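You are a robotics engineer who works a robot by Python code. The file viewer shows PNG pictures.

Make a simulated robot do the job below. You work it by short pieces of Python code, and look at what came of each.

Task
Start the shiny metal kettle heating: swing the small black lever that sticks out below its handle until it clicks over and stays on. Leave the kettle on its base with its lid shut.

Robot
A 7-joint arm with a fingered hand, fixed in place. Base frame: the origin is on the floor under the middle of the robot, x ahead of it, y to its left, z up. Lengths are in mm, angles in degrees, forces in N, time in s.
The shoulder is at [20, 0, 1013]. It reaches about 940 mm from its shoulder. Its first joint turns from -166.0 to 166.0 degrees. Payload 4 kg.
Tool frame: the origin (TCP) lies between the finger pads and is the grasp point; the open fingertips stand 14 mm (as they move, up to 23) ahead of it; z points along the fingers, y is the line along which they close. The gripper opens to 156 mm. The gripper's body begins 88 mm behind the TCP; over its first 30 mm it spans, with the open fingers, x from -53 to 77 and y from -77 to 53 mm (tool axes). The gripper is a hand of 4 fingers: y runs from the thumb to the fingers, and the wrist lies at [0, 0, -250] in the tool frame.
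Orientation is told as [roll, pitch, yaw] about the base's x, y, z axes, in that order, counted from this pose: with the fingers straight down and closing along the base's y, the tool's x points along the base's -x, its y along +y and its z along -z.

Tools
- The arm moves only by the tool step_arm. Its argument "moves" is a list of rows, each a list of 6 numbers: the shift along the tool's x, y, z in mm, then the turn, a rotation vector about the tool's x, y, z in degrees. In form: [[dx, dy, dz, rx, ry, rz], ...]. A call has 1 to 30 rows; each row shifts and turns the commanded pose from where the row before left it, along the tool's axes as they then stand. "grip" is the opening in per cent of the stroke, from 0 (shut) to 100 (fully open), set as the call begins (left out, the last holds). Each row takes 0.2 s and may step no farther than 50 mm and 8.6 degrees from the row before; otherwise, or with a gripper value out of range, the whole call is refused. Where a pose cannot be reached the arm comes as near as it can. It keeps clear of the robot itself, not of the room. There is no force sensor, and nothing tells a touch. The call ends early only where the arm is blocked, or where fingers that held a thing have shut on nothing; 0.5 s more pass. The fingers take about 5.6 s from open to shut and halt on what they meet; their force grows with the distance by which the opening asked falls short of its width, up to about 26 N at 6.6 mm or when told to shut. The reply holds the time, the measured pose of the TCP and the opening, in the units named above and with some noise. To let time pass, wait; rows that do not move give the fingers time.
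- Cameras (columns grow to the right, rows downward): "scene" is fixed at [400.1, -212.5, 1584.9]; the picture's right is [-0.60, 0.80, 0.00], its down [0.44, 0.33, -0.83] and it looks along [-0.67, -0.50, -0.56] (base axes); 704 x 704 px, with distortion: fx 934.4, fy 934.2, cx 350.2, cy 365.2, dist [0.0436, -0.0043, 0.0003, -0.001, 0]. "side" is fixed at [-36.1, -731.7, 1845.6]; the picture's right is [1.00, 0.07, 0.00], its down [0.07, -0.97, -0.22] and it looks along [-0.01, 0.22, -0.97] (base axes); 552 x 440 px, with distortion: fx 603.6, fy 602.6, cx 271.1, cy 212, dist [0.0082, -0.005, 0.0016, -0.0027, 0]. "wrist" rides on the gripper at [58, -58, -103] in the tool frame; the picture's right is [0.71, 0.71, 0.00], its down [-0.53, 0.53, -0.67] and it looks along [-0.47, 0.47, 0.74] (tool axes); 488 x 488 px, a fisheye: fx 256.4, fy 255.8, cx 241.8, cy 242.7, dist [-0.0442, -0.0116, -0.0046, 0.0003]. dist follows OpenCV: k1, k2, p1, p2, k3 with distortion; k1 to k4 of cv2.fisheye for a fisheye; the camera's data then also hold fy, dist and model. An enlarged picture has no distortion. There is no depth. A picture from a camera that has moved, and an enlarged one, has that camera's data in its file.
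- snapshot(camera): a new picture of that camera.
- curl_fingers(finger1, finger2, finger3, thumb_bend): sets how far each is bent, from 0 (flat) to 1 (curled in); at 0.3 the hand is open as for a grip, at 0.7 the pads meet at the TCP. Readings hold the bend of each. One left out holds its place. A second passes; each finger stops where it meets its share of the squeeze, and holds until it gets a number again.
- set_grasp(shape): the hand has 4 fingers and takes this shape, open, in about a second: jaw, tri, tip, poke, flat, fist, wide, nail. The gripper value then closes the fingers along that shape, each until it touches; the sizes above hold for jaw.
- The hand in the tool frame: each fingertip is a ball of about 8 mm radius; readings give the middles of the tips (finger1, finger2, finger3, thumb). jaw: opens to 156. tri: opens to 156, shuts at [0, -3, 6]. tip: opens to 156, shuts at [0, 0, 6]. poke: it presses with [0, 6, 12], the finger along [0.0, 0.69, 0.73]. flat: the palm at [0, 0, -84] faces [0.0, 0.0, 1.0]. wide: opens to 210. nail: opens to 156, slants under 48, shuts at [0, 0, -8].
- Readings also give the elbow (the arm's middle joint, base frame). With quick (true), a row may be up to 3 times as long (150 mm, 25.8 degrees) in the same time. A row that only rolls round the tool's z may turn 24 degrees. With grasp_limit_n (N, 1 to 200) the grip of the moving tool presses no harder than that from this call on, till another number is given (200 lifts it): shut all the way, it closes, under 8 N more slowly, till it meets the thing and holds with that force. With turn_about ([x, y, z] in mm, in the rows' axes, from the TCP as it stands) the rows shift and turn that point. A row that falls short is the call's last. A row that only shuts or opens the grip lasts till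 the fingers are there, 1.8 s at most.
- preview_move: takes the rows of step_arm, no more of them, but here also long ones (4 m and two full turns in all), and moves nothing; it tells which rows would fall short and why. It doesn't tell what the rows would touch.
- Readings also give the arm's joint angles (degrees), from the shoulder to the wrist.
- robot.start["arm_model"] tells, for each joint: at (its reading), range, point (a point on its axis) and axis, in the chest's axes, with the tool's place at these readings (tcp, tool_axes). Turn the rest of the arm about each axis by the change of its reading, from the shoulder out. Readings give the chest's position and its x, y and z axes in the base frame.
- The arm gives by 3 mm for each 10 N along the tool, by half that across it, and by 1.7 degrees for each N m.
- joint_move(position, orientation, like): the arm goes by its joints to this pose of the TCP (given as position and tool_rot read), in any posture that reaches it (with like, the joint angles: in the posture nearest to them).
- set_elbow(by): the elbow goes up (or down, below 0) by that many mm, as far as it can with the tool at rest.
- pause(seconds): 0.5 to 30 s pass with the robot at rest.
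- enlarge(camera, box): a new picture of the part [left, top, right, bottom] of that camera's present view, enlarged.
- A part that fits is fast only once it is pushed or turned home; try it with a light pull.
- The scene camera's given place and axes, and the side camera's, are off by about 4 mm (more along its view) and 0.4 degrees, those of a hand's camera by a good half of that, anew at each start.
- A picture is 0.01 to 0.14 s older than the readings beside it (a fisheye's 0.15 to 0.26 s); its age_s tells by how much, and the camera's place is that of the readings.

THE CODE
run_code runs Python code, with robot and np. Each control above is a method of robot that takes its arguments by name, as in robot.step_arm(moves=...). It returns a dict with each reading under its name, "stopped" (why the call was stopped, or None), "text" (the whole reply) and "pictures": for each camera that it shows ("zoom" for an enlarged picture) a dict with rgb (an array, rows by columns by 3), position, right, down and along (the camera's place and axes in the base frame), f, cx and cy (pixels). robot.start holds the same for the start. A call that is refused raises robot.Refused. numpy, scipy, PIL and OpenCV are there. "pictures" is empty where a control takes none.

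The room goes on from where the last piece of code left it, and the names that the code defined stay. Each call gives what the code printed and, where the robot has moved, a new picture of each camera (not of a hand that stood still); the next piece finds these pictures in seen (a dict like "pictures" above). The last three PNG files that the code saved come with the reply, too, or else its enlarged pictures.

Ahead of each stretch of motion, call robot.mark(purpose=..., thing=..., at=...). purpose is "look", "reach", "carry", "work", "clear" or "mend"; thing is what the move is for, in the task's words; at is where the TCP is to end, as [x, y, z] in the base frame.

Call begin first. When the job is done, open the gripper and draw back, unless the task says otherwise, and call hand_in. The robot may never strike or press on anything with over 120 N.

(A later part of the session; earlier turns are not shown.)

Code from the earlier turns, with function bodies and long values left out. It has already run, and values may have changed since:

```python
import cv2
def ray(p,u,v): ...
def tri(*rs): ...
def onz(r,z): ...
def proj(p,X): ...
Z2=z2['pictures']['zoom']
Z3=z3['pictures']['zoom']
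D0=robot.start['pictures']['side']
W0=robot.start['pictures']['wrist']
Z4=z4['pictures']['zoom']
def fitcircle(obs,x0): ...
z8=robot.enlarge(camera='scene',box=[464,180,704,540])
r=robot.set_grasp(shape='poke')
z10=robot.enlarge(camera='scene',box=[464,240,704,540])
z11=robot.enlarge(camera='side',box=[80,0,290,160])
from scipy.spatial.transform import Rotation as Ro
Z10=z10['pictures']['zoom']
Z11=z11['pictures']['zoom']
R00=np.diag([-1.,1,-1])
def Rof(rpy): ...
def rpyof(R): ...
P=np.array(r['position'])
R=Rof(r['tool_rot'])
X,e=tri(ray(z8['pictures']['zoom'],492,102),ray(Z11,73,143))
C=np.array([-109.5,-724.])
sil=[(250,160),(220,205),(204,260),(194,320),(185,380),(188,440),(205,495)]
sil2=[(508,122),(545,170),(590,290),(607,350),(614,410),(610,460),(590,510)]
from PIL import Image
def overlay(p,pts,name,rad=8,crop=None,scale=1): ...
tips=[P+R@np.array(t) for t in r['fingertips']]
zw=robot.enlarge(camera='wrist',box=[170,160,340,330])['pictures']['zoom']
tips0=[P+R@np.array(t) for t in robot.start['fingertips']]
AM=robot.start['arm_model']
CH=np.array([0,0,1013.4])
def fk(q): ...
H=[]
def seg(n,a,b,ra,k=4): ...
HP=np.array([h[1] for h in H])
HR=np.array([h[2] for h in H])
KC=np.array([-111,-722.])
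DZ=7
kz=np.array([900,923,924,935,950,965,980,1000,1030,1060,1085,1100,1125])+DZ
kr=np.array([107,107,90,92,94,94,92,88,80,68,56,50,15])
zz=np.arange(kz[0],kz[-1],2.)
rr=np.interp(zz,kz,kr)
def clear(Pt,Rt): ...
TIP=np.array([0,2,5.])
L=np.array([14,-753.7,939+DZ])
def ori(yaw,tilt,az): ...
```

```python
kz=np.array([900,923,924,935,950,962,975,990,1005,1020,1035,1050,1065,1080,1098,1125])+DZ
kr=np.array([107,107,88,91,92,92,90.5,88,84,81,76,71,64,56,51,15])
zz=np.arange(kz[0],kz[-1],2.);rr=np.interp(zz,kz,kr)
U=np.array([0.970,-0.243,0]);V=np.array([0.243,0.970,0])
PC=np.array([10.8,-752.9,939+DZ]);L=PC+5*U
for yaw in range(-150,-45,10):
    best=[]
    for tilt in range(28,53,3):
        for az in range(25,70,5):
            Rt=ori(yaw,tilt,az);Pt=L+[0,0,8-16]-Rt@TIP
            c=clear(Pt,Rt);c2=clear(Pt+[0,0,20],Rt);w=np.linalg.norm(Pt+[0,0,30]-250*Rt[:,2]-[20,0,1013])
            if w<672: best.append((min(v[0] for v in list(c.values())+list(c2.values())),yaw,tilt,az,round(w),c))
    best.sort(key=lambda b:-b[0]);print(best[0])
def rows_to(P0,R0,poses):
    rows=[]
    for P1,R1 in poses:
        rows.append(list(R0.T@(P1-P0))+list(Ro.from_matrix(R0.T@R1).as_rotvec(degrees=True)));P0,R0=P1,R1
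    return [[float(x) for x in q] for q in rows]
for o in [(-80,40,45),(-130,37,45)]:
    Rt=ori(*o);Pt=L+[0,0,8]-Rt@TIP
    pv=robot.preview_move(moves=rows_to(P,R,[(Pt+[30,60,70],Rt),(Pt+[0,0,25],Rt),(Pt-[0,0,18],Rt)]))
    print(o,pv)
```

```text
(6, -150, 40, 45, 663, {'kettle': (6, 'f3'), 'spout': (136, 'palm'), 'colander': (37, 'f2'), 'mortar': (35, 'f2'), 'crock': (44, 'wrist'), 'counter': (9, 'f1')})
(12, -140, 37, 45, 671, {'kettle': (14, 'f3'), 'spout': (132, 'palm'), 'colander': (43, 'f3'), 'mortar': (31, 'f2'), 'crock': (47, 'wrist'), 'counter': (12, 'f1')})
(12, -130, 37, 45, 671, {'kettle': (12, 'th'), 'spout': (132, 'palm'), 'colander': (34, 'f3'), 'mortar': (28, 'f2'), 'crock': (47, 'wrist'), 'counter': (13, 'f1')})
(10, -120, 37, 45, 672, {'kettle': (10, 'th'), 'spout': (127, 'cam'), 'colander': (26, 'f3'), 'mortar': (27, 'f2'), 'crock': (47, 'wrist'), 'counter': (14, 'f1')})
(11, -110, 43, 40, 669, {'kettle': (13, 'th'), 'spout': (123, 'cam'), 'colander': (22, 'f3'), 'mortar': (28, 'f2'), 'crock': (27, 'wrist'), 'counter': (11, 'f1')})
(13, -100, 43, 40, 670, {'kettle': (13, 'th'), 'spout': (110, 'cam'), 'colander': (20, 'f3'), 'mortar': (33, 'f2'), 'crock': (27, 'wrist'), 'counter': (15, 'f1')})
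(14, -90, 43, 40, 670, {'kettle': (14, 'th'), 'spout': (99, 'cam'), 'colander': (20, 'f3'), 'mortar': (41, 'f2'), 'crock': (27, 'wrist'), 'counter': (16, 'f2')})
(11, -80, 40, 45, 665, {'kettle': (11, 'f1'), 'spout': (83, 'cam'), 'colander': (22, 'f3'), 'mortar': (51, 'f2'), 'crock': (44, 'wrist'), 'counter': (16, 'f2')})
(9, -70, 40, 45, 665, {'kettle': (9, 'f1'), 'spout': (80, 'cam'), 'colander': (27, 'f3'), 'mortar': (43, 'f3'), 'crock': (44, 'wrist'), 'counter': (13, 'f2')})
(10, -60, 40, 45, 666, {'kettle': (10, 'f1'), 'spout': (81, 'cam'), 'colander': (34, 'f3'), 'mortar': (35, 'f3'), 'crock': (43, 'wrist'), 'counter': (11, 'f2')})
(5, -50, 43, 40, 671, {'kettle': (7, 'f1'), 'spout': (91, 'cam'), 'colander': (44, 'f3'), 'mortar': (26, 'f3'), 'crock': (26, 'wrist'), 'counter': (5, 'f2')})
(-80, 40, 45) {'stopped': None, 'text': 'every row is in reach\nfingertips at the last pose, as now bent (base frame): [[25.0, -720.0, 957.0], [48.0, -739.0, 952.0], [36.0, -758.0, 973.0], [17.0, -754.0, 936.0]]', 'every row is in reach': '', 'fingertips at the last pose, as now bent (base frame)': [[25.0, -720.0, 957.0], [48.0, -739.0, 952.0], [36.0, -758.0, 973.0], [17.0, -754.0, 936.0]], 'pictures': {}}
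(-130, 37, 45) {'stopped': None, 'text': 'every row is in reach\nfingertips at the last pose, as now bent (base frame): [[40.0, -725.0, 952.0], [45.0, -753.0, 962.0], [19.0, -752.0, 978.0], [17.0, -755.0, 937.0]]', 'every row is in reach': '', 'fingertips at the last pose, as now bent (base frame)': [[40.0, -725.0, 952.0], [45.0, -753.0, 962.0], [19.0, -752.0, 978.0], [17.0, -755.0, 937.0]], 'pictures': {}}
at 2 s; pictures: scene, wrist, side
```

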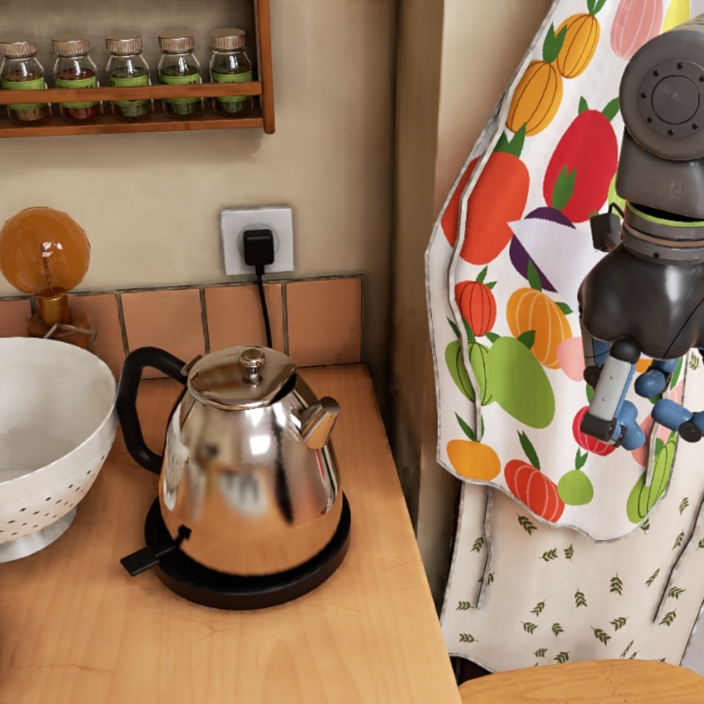

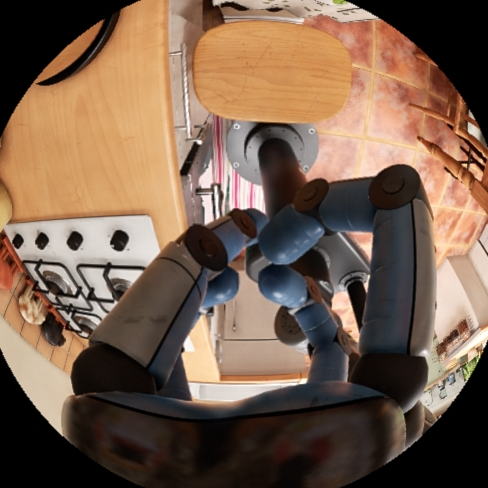

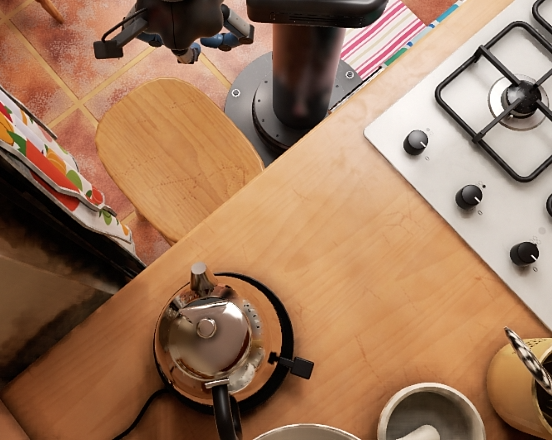

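```python
from scipy.spatial.transform import Slerp
RT=ori(-90,41,43)
PT=L+[0,0,8]-RT@TIP
print(rpyof(RT),PT,clear(PT-[0,0,16],RT))
PRE=PT+[4,22,42]
sl=Slerp([0,1],Ro.from_matrix([R,RT]))
B=[P,P+[75,-70,-10],PRE+[0,130,100],PRE]
def bez(B,t): return (1-t)**3*B[0]+3*t*(1-t)**2*B[1]+3*t*t*(1-t)*B[2]+t**3*B[3]
N=19
w=np.ones(N);w[0]=.45;w[1]=.85;w[-1]=.35;w[-2]=.65;w[-3]=.9
ts=np.cumsum(w)/w.sum()
poses=[(bez(B,t),sl(min(1,t/0.93)).as_matrix()) for t in ts]
rows=rows_to(P,R,poses)
for (p_,r_),q in zip(poses,rows):
    c=clear(p_,r_);k=min(c,key=lambda k:c[k][0]);print(p_,p_-250*r_[:,2],round(np.linalg.norm(q[:3])),round(np.linalg.norm(q[3:]),1),k,c[k])
print(robot.preview_move(moves=rows+rows_to(PRE,RT,[(PT+[0,0,12],RT),(PT-[0,0,20],RT)]))['text'])
```

```text
[-32.4 -26.6 -82.1] [  16.3 -751.6  958.7] {'kettle': (12, 'th'), 'spout': (94, 'cam'), 'colander': (19, 'f3'), 'mortar': (41, 'f2'), 'crock': (38, 'wrist'), 'counter': (18, 'f2')}
[-152.1 -382.8 1171. ] [-151.7 -377.2 1420.9] 8 2.7 spout (224, 'th')
[-140.6 -394.3 1168.8] [-139.  -378.4 1418.2] 16 5.2 spout (214, 'th')
[-126.7 -409.4 1165.2] [-122.7 -381.3 1413.6] 21 6.1 spout (201, 'th')
[-112.6 -425.8 1160.6] [-105.  -386.  1407.3] 22 6.1 spout (188, 'th')
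[ -98.5 -443.4 1155. ] [ -86.2 -392.5 1399.4] 23 6.1 spout (174, 'th')
[ -84.5 -462.2 1148.4] [ -66.4 -400.7 1390.1] 24 6.1 spout (159, 'th')
[ -70.7 -482.1 1140.9] [ -46.  -410.6 1379.2] 25 6.1 spout (143, 'th')
[ -57.3 -502.8 1132.5] [ -25.1 -422.3 1366.9] 26 6.1 spout (128, 'th')
[ -44.4 -524.3 1123.1] [  -3.9 -435.7 1353.3] 27 6.1 spout (115, 'th')
[ -32.3 -546.4 1112.8] [  17.2 -450.8 1338.3] 27 6.1 spout (104, 'th')
[ -21.1 -569.1 1101.5] [  38.1 -467.5 1322.2] 28 6.1 spout (96, 'th')
[ -10.8 -592.1 1089.4] [  58.5 -485.8 1304.8] 28 6.1 kettle (87, 'th')
[  -1.8 -615.5 1076.5] [  78.  -505.5 1286.3] 28 6.1 kettle (72, 'th')
[   5.9 -639.  1062.6] [  96.5 -526.7 1266.8] 28 6.1 kettle (59, 'th')
[  12.1 -662.5 1047.9] [ 113.6 -549.3 1246.4] 28 6.1 kettle (48, 'th')
[  16.7 -685.9 1032.4] [ 129.1 -573.  1225.1] 28 6.1 kettle (38, 'th')
[  19.3 -706.8 1017.8] [ 139.2 -594.9 1206.5] 26 4.2 kettle (33, 'th')
[  20.2 -721.7 1006.8] [ 140.1 -609.8 1195.5] 19 0.0 kettle (30, 'th')
[  20.3 -729.6 1000.7] [ 140.3 -617.8 1189.4] 10 0.0 kettle (28, 'th')
every row is in reach
fingertips at the last pose, as now bent (base frame): [[28.0, -720.0, 952.0], [49.0, -742.0, 950.0], [34.0, -758.0, 972.0], [17.0, -755.0, 934.0]]
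at 2 s; pictures: scene, wrist, side
```

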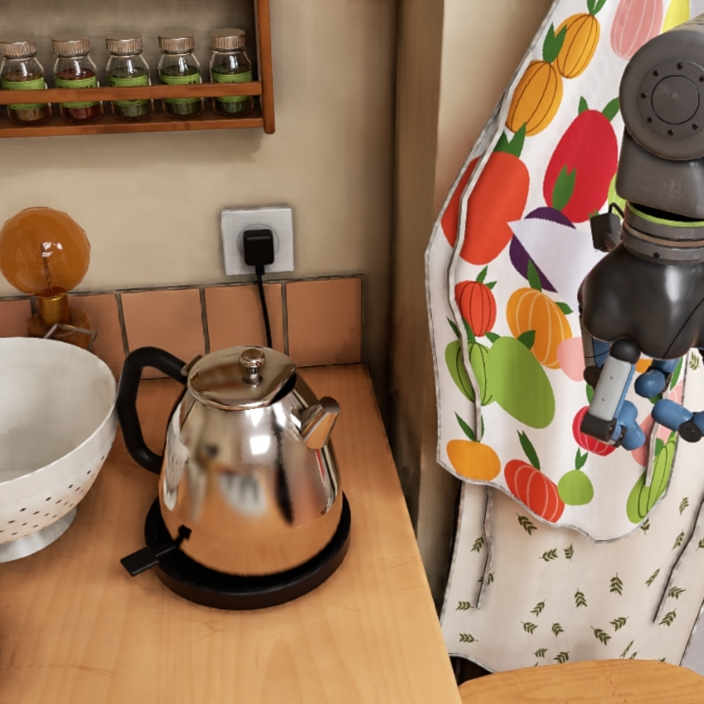

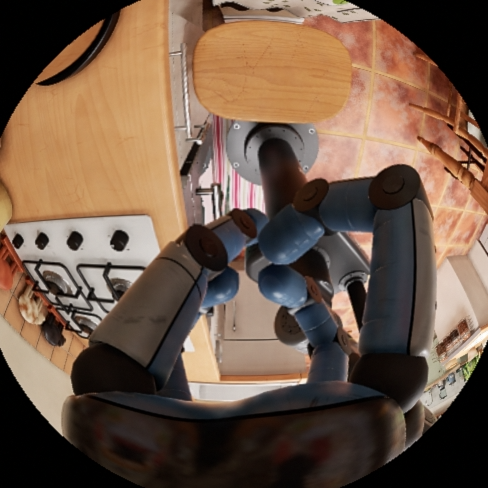

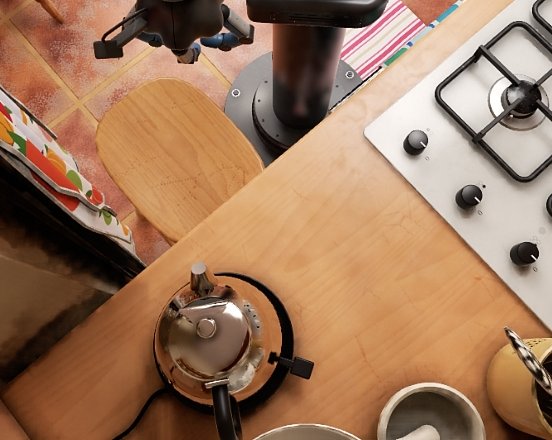

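```python
robot.mark(purpose='reach',thing='small black lever of the kettle',at=[float(x) for x in PRE])
r=robot.step_arm(moves=rows)
print(r['text'])
CP,CR=PRE.copy(),RT.copy()
za=robot.enlarge(camera='side',box=[230,280,370,420])['pictures']['zoom']
zb=robot.enlarge(camera='wrist',box=[170,130,350,310])['pictures']['zoom']
zc=robot.enlarge(camera='scene',box=[70,440,270,640])['pictures']['zoom']
```

```text
time: 6.0
position: [19.8, -729.4, 999.2]
tool_rot: [-32.4, -26.5, -82.3]
finger_gap: 0.0
shape: poke
bend: [0.77, 0.76, 0.77, 0.91]
fingertips: [[22.6, -0.8, -31.8], [0.3, 23.3, -32.0], [-23.2, 0.1, -31.6], [0.6, -0.2, 6.0]]
joint angles: [-78.0, -56.7, -125.0, 51.6, 96.6, -78.8, 122.9]
elbow: [-8.6, -283.5, 1171.3]
joints allow a turn about the tool's z of: [50.0, -290.0]
chest position: [-0.9, 0.5, 1013.6]
chest axes: [[1.0, 0.0, 0.0], [0.0, 1.0, 0.0], [0.0, 0.0, 1.0]]
at 6 s; pictures: scene, wrist, side, 022_zoom.png, 023_zoom.png, 024_zoom.png
```

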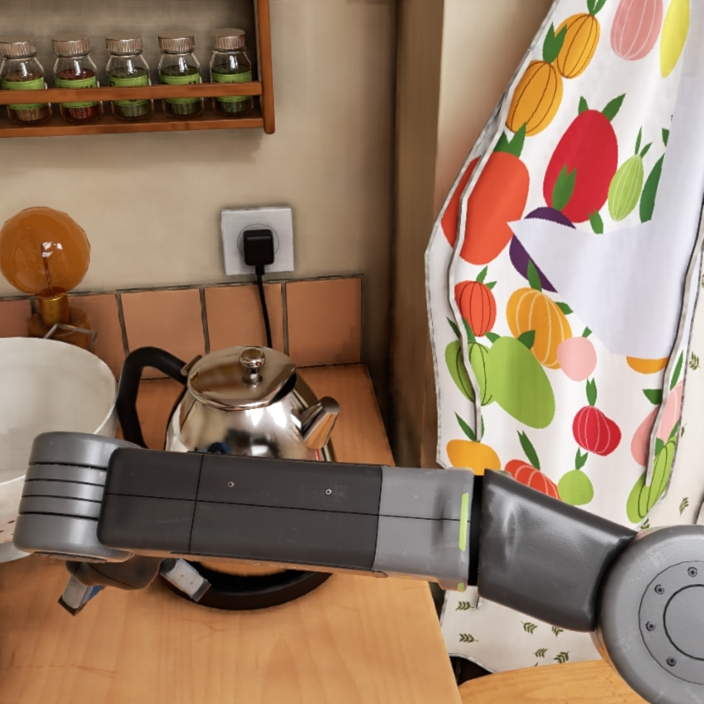

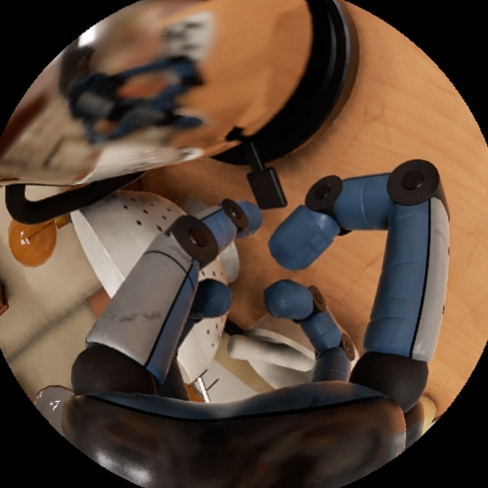

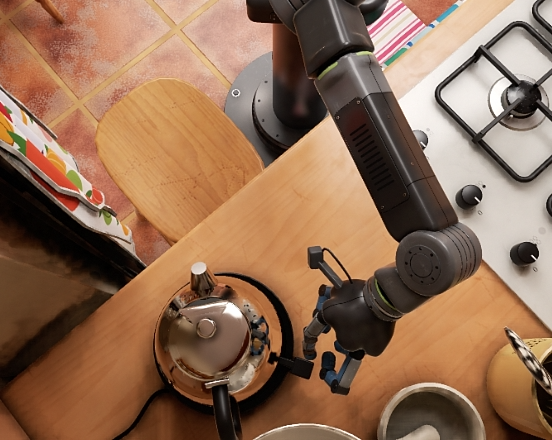

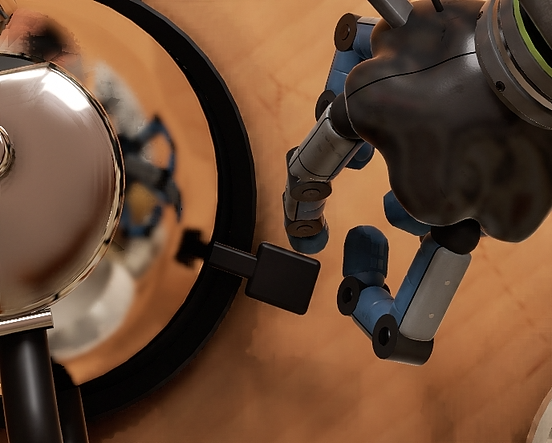

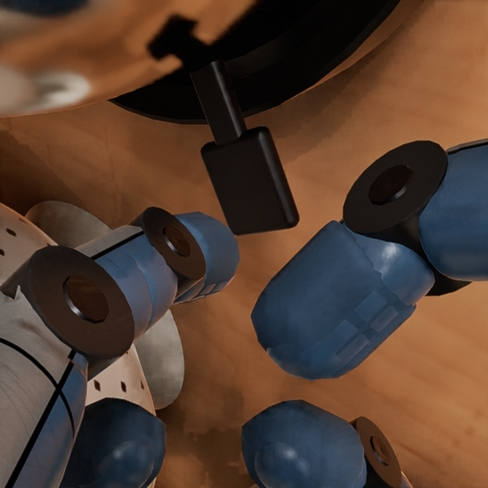

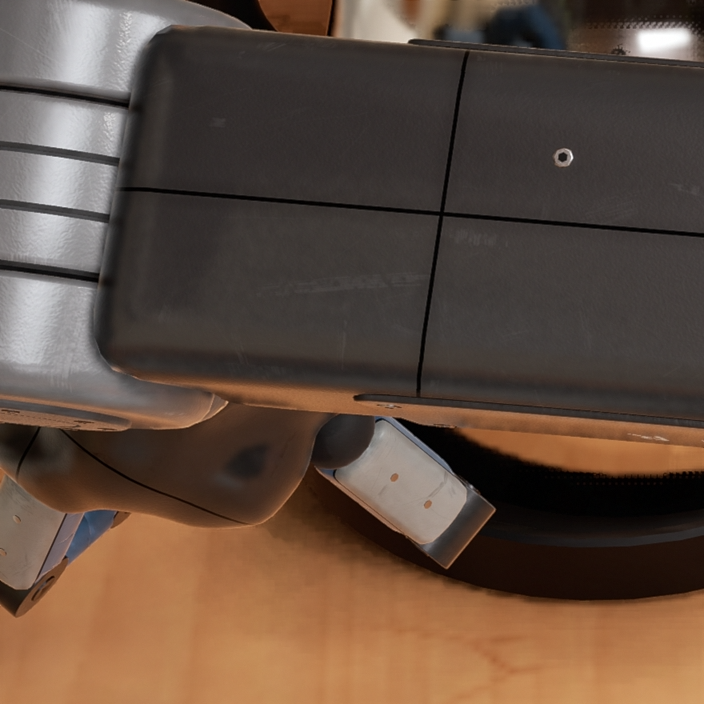

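```python
P=np.array(r['position']);R=Rof(r['tool_rot'])
tips=[P+R@np.array(t) for t in r['fingertips']];print('thumb',tips[3])
cs=[]
for n,a,b in [('in-y',(204,148),(281,264)),('out-y',(237,231),(379,296)),('out+y',(291,222),(405,210)),('in+y',(261,132),(309,179)),('root+y',(213,63),(224,178)),('root-y',(191,74),(213,212))]:
    X,e=tri(ray(zb,*a),ray(Z2,*b));cs.append(X);print(n,X,e)
print('centre',np.mean(cs[:4],0))
print('thumb seen',*tri(ray(zb,203,252),ray(za,308,233)))
overlay(za,tips,'a.png',crop=[170,100,450,400],scale=3)
overlay(zb,tips,'b.png',scale=2)
```

```text
thumb [  16.7 -731.5  994.5]
in-y [  -6.8 -760.3  944. ] [1.4, 1.4]
out-y [  19.8 -766.9  943.8] [0.8, 0.8]
out+y [  25.4 -744.8  944.4] [0.8, 0.8]
in+y [  -0.5 -738.4  943.5] [1.2, 1.2]
root+y [ -23.  -739.3  945.3] [1.5, 1.5]
root-y [ -25.3 -748.2  945.4] [1.4, 1.4]
centre [   9.5 -752.6  943.9]
thumb seen [  17.5 -732.   989.4] [0.6, 0.6]
at 6 s; pictures: a.png, b.png
```

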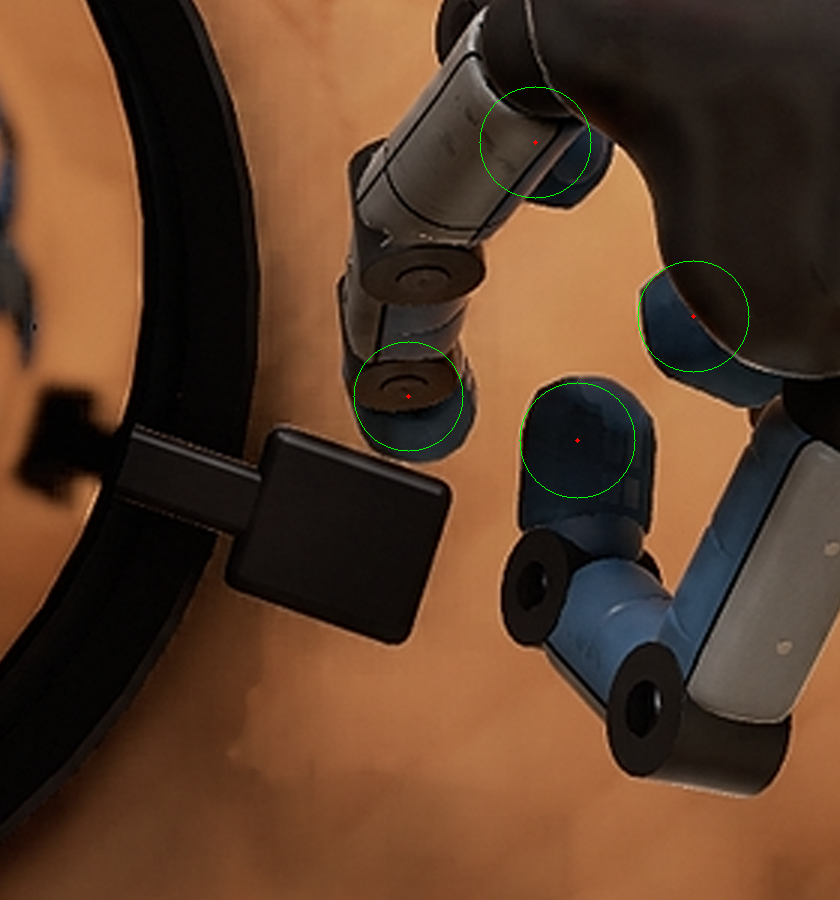

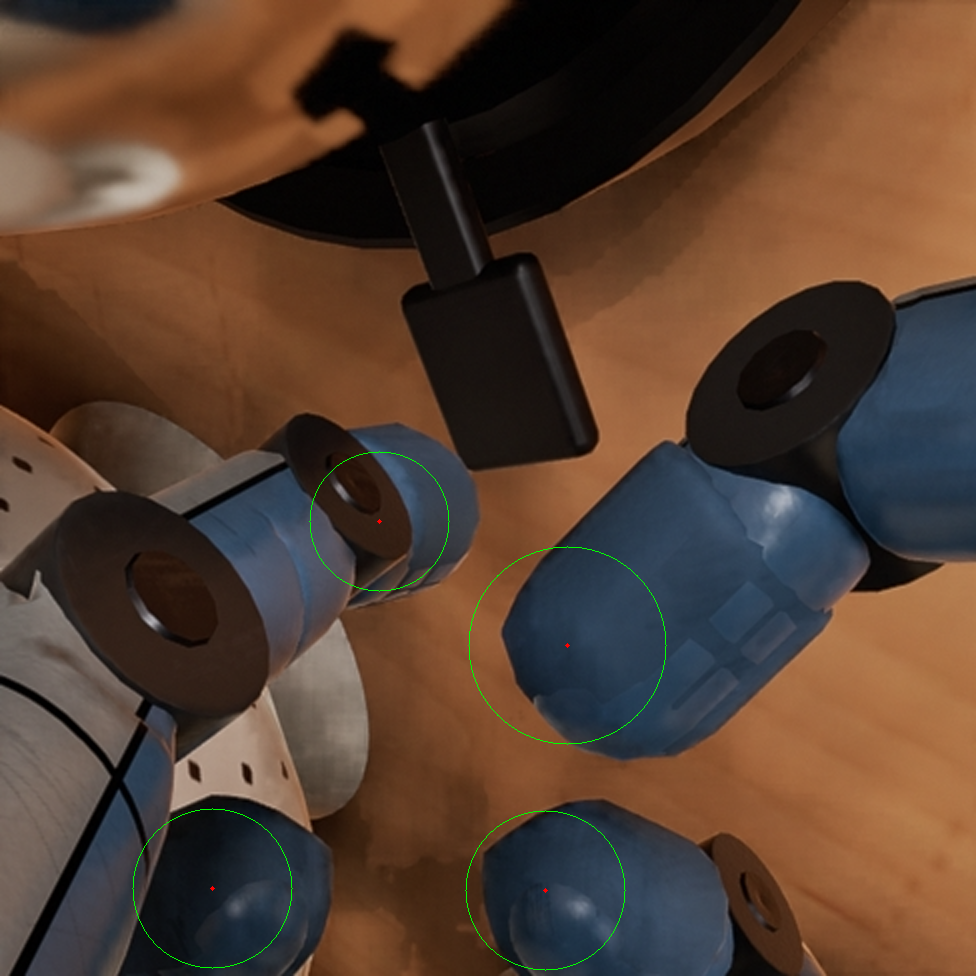

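```python
off=CP-tips[3]
def go(tipsxyz):
    global CP,r,P,R
    poses=[(np.array(t,float)+off,RT) for t in tipsxyz]
    r=robot.step_arm(moves=rows_to(CP,RT,poses));CP=poses[-1][0]
    P=np.array(r['position']);R=Rof(r['tool_rot'])
    print(r['text']);print('thumb',P+R@np.array(r['fingertips'][3]),'cmd-meas',CP-P)
X0,Y0=13,-753.5
print(clear(np.array([X0,Y0,938])+off,RT))
robot.mark(purpose='work',thing='small black lever of the kettle',at=[float(x) for x in np.array([X0,Y0,945])+off])
go([[15.7,-737,987],[14.2,-746,977],[13.2,-752,967],[X0,Y0,959],[X0,Y0,954],[X0,Y0,951],[X0,Y0,948],[X0,Y0,945]])
za=robot.enlarge(camera='side',box=[230,300,350,420])['pictures']['zoom']
zb=robot.enlarge(camera='wrist',box=[160,120,330,290])['pictures']['zoom']
```

```text
{'kettle': (12, 'th'), 'spout': (94, 'cam'), 'colander': (19, 'f3'), 'mortar': (41, 'f2'), 'crock': (37, 'wrist'), 'counter': (19, 'f2')}
time: 7.7
position: [15.5, -751.6, 955.4]
tool_rot: [-32.4, -26.8, -82.2]
finger_gap: 0.0
shape: poke
bend: [0.77, 0.76, 0.77, 0.91]
fingertips: [[22.6, -0.8, -31.8], [0.3, 23.3, -32.0], [-23.2, 0.1, -31.6], [-0.3, 0.7, 6.0]]
joint angles: [-79.2, -63.9, -122.8, 46.7, 90.5, -77.3, 122.9]
elbow: [-4.6, -300.3, 1136.0]
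joints allow a turn about the tool's z of: [50.0, -290.0]
chest position: [-0.9, 0.6, 1013.6]
chest axes: [[1.0, 0.0, 0.0], [0.0, 1.0, -0.0001], [0.0, 0.0001, 1.0]]
thumb [  13.3 -754.7  950.7] cmd-meas [ 1.1 -0.  -4.2]
at 8 s; pictures: scene, wrist, side, 027_zoom.png, 028_zoom.png
```

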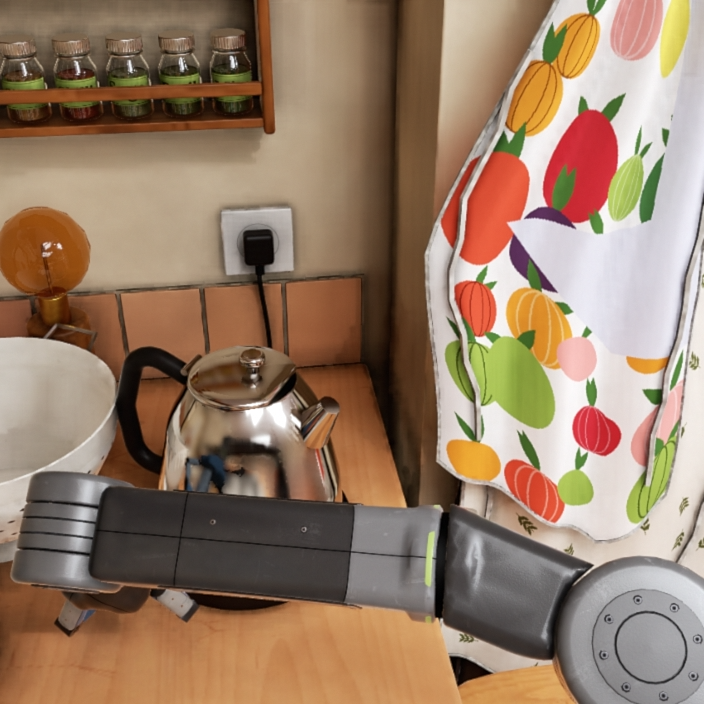

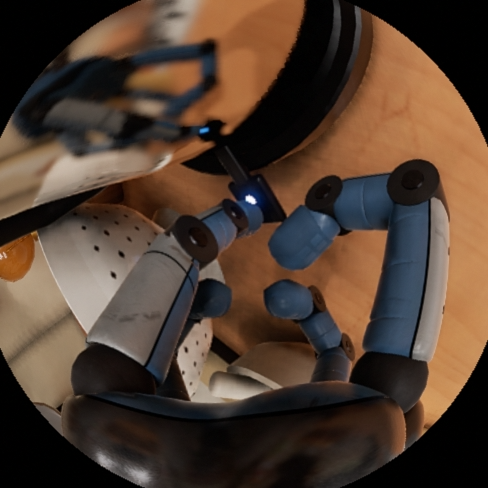

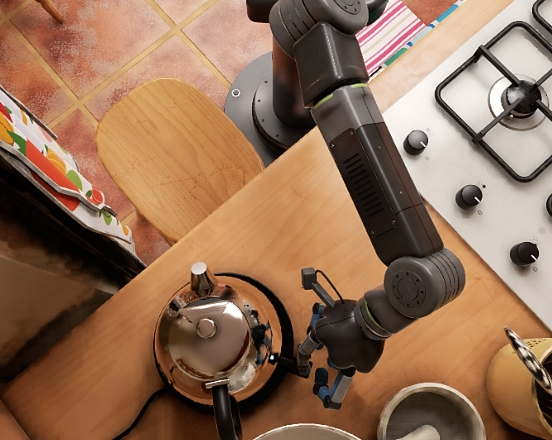

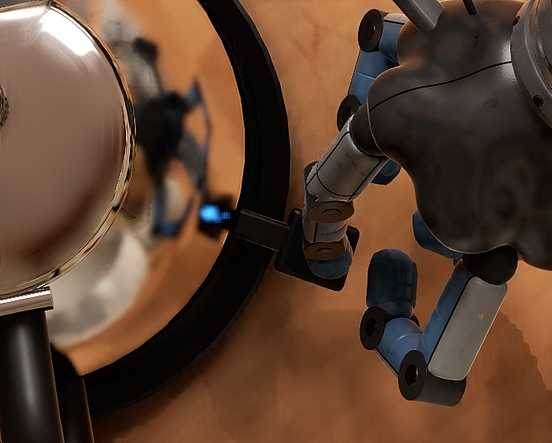

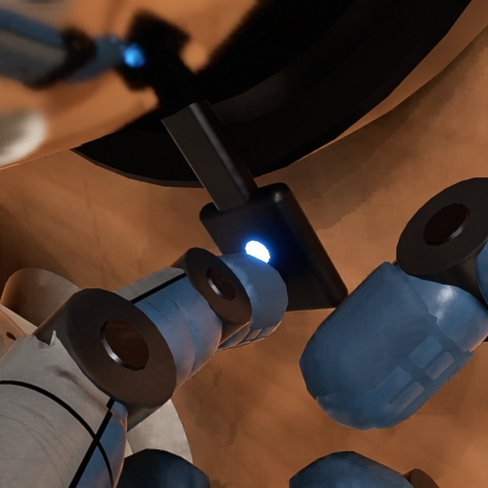

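```python
s=robot.enlarge(camera='wrist',box=[160,120,330,290]);zb2=s['pictures']['zoom'];print(s['text'])
print(zb['position'],zb2['position'],r['pictures'].get('wrist',{}).get('position'))
for n,a,b in [('in-y',(203,212),(279,265)),('out+y',(338,298),(357,233)),('in+y',(277,188),(295,212)),('root+y',(191,104),(242,209)),('root-y',(163,119),(234,233))]:
    print(n,*tri(ray(zb,*a),ray(za,*b)))
OUT=np.array([35,-625,1095.])
B=[np.array([X0,Y0,945.]),np.array([X0,Y0,1000.]),np.array([20,-710,1030.]),OUT]
w=np.array([.5,.8,1,1,1,1,.8,.45]);back=[bez(B,t) for t in np.cumsum(w)/w.sum()]
for t in back:
    c=clear(t+off,RT);print(t,c['kettle'],c['colander'],c['crock'])
```

```text
2.48 times; it has an f, cx and cy of its own
[   6.3 -646.5 1034.7] [   6.3 -646.5 1034.7] None
in-y [  -7.4 -759.1  940.7] [2.0, 2.0]
out+y [  24.  -745.4  931.6] [1.1, 1.1]
in+y [  -2.1 -738.5  938. ] [1.9, 1.9]
root+y [ -23.4 -738.3  947. ] [2.1, 2.1]
root-y [ -25.8 -747.6  946.7] [2.0, 2.0]
[  13.1 -752.7  957.2] (15, 'th') (14, 'f3') (38, 'wrist')
[  13.8 -748.4  975.3] (20, 'th') (14, 'f3') (39, 'wrist')
[  15.6 -737.5  996.3] (27, 'th') (27, 'f3') (44, 'wrist')
[  18.5 -720.6 1016.8] (35, 'th') (52, 'f3') (53, 'wrist')
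[  22.3 -697.8 1038. ] (48, 'th') (82, 'f3') (65, 'wrist')
[  27.3 -669.1 1061.2] (69, 'th') (118, 'f3') (83, 'wrist')
[  32.  -641.9 1082.1] (92, 'th') (152, 'f3') (99, 'wrist')
[  35. -625. 1095.] (109, 'th') (173, 'f3') (108, 'palm')
at 8 s; pictures: 030_zoom.png
```

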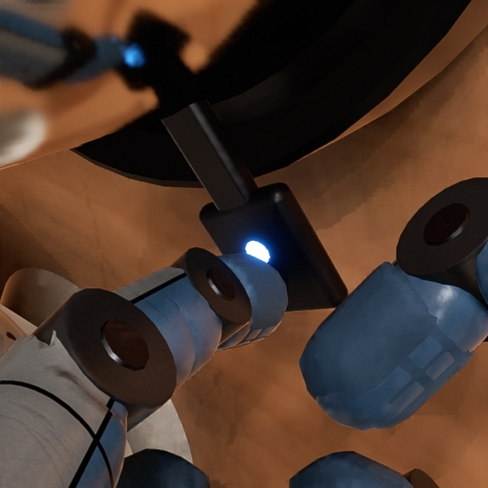

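```python
OUT=np.array([30,-590,1110.])
B=[np.array([X0,Y0,945.]),np.array([X0,Y0+3,1005.]),np.array([20,-690,1040.]),OUT]
w=np.array([.5,.8,1,1,1,1,1,.8,.4]);back=[bez(B,t) for t in np.cumsum(w)/w.sum()]
print(min(min(v[0] for v in clear(t+off,RT).values()) for t in back))
robot.mark(purpose='clear',thing='small black lever of the kettle',at=[float(x) for x in OUT+off])
go(back)
za=robot.enlarge(camera='side',box=[130,240,330,440])['pictures']['zoom']
zc=robot.enlarge(camera='scene',box=[100,490,220,610])['pictures']['zoom']
zb=robot.enlarge(camera='wrist',box=[90,60,330,300])['pictures']['zoom']
```

```text
15
time: 10.1
position: [34.2, -588.9, 1114.8]
tool_rot: [-32.4, -26.7, -82.1]
finger_gap: 0.0
shape: poke
bend: [0.77, 0.76, 0.77, 0.89]
fingertips: [[22.6, -0.8, -31.8], [0.3, 23.3, -32.0], [-23.2, 0.1, -31.6], [-0.2, 0.2, 6.8]]
joint angles: [-56.3, -33.2, -106.5, 81.0, 107.4, -85.4, 129.8]
elbow: [-53.5, -179.5, 1280.0]
joints allow a turn about the tool's z of: [40.0, -300.0]
chest position: [-0.9, 0.5, 1013.6]
chest axes: [[1.0, 0.0, 0.0], [0.0, 1.0, 0.0], [0.0, 0.0, 1.0]]
thumb [  31.1 -592.2 1109.7] cmd-meas [-0.6  0.8  1.4]
at 10 s; pictures: scene, wrist, side, 032_zoom.png, 033_zoom.png, 034_zoom.png
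```

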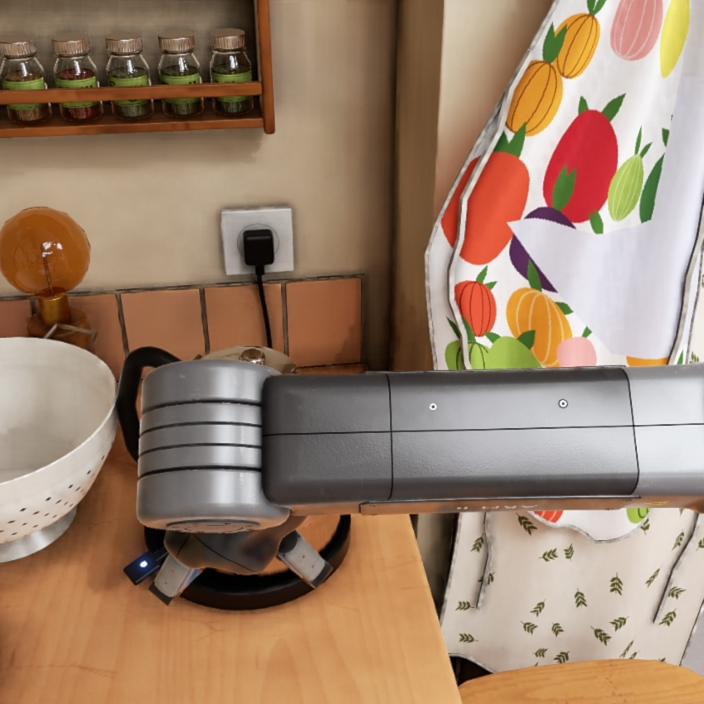

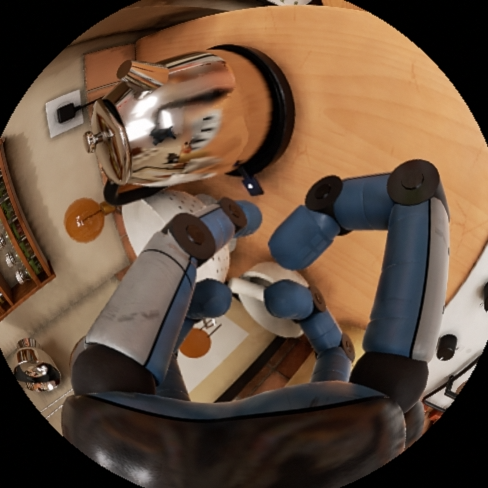

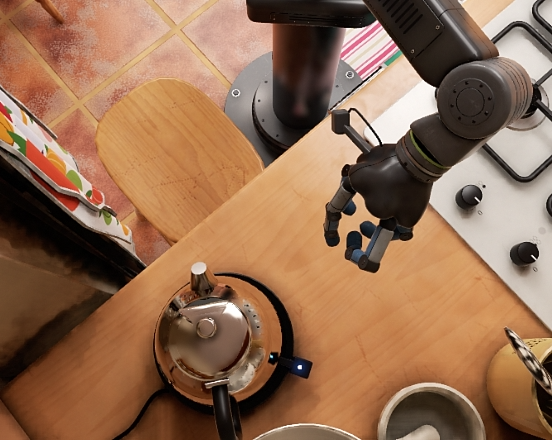

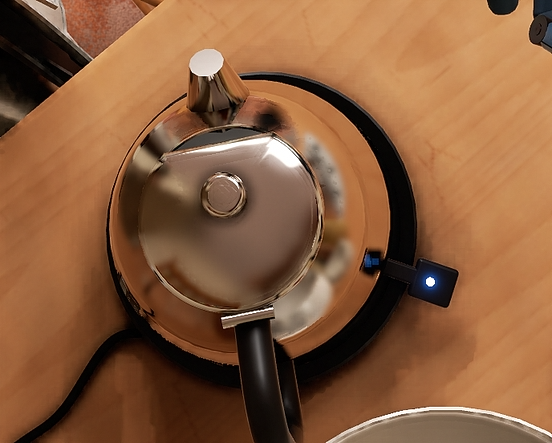

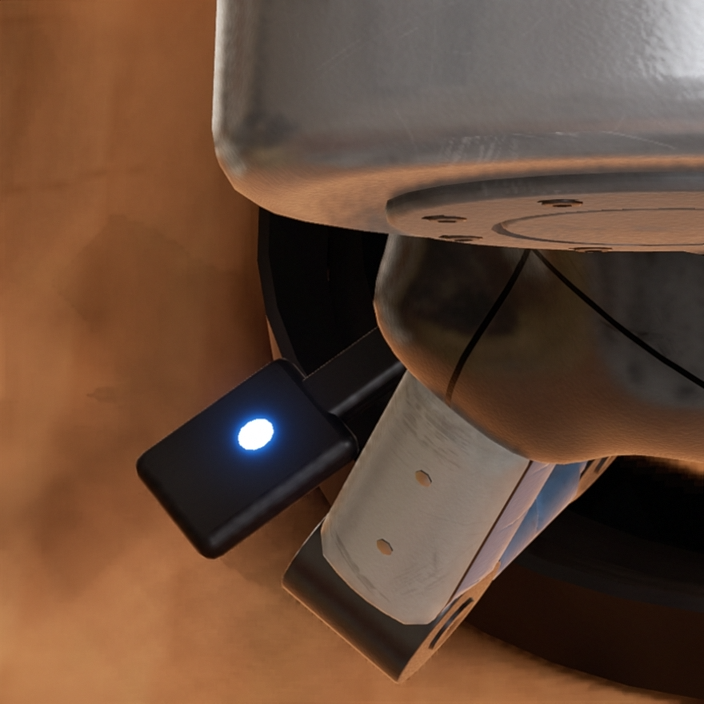

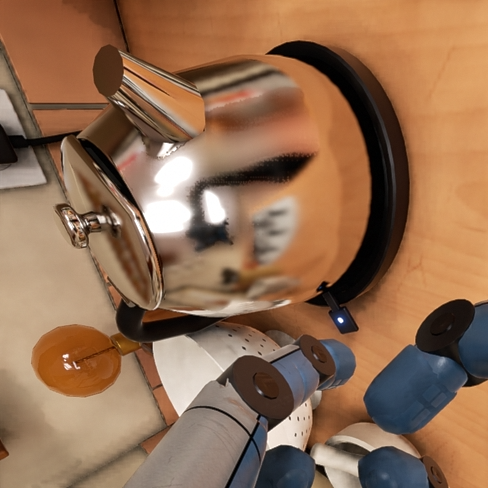

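```python
robot.mark(purpose='clear',thing='small black lever of the kettle',at=[float(x) for x in CP])
r=robot.set_grasp(shape='jaw');print(r['text'])
for n,a,b in [('lid front +x',(436,194),(274,137)),('lid front -x',(503,108),(164,161)),('lid back',(256,130),(270,303))]:
    print(n,*tri(ray(Z3,*a),ray(Z4,*b)))
za=robot.enlarge(camera='side',box=[130,240,330,440])['pictures']['zoom']
```

```text
time: 11.0
position: [34.0, -588.7, 1114.8]
tool_rot: [-32.4, -26.7, -82.1]
finger_gap: 153.4
shape: jaw
bend: [0.31, 0.31, 0.31, 0.31]
fingertips: [[84.4, 0.5, 6.6], [-0.4, 82.5, 6.8], [-83.4, 0.1, 6.3], [-0.4, -84.4, 7.4]]
joint angles: [-56.4, -33.2, -106.6, 80.9, 107.4, -85.5, 129.8]
elbow: [-53.5, -179.5, 1280.0]
chest position: [-0.9, 0.5, 1013.6]
chest axes: [[1.0, 0.0, 0.0], [0.0, 1.0, 0.0], [0.0, 0.0, 1.0]]
lid front +x [ -92.1 -675.8 1096. ] [1.0, 1.0]
lid front -x [-151.9 -692.9 1096.1] [1.2, 1.2]
lid back [ -86.8 -765.4 1091.6] [0.4, 0.4]
at 11 s; pictures: scene, wrist, side, 037_zoom.png
```

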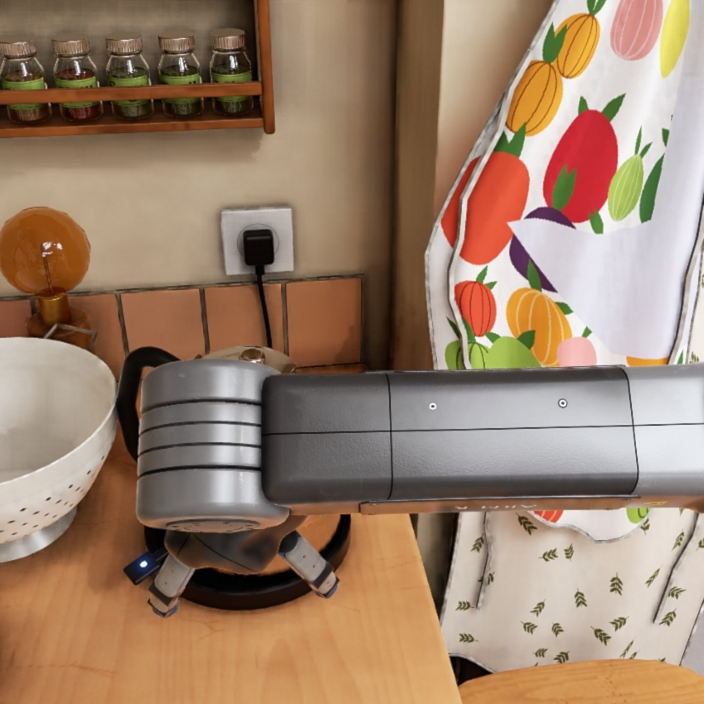

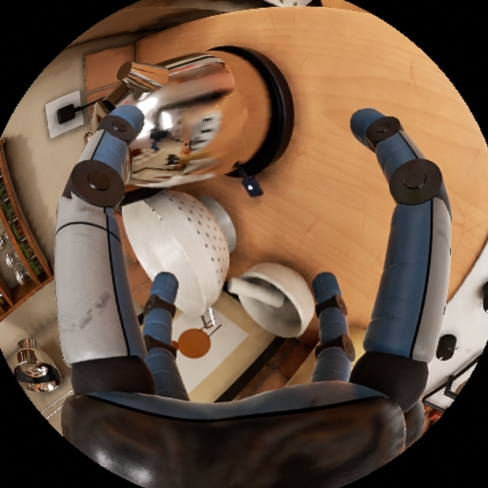

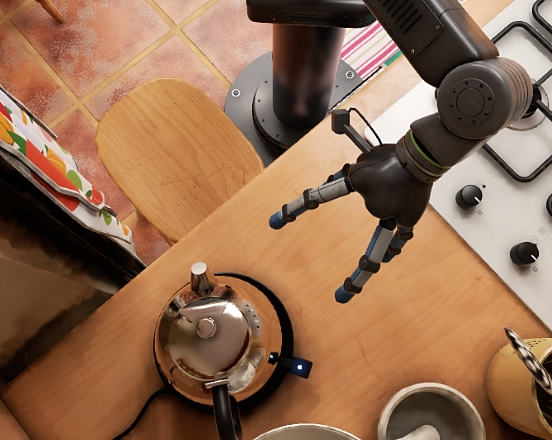

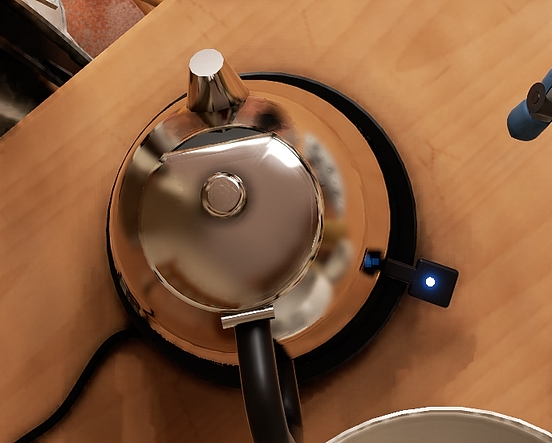

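Request:
hand_in()

```text
Handed in.
```

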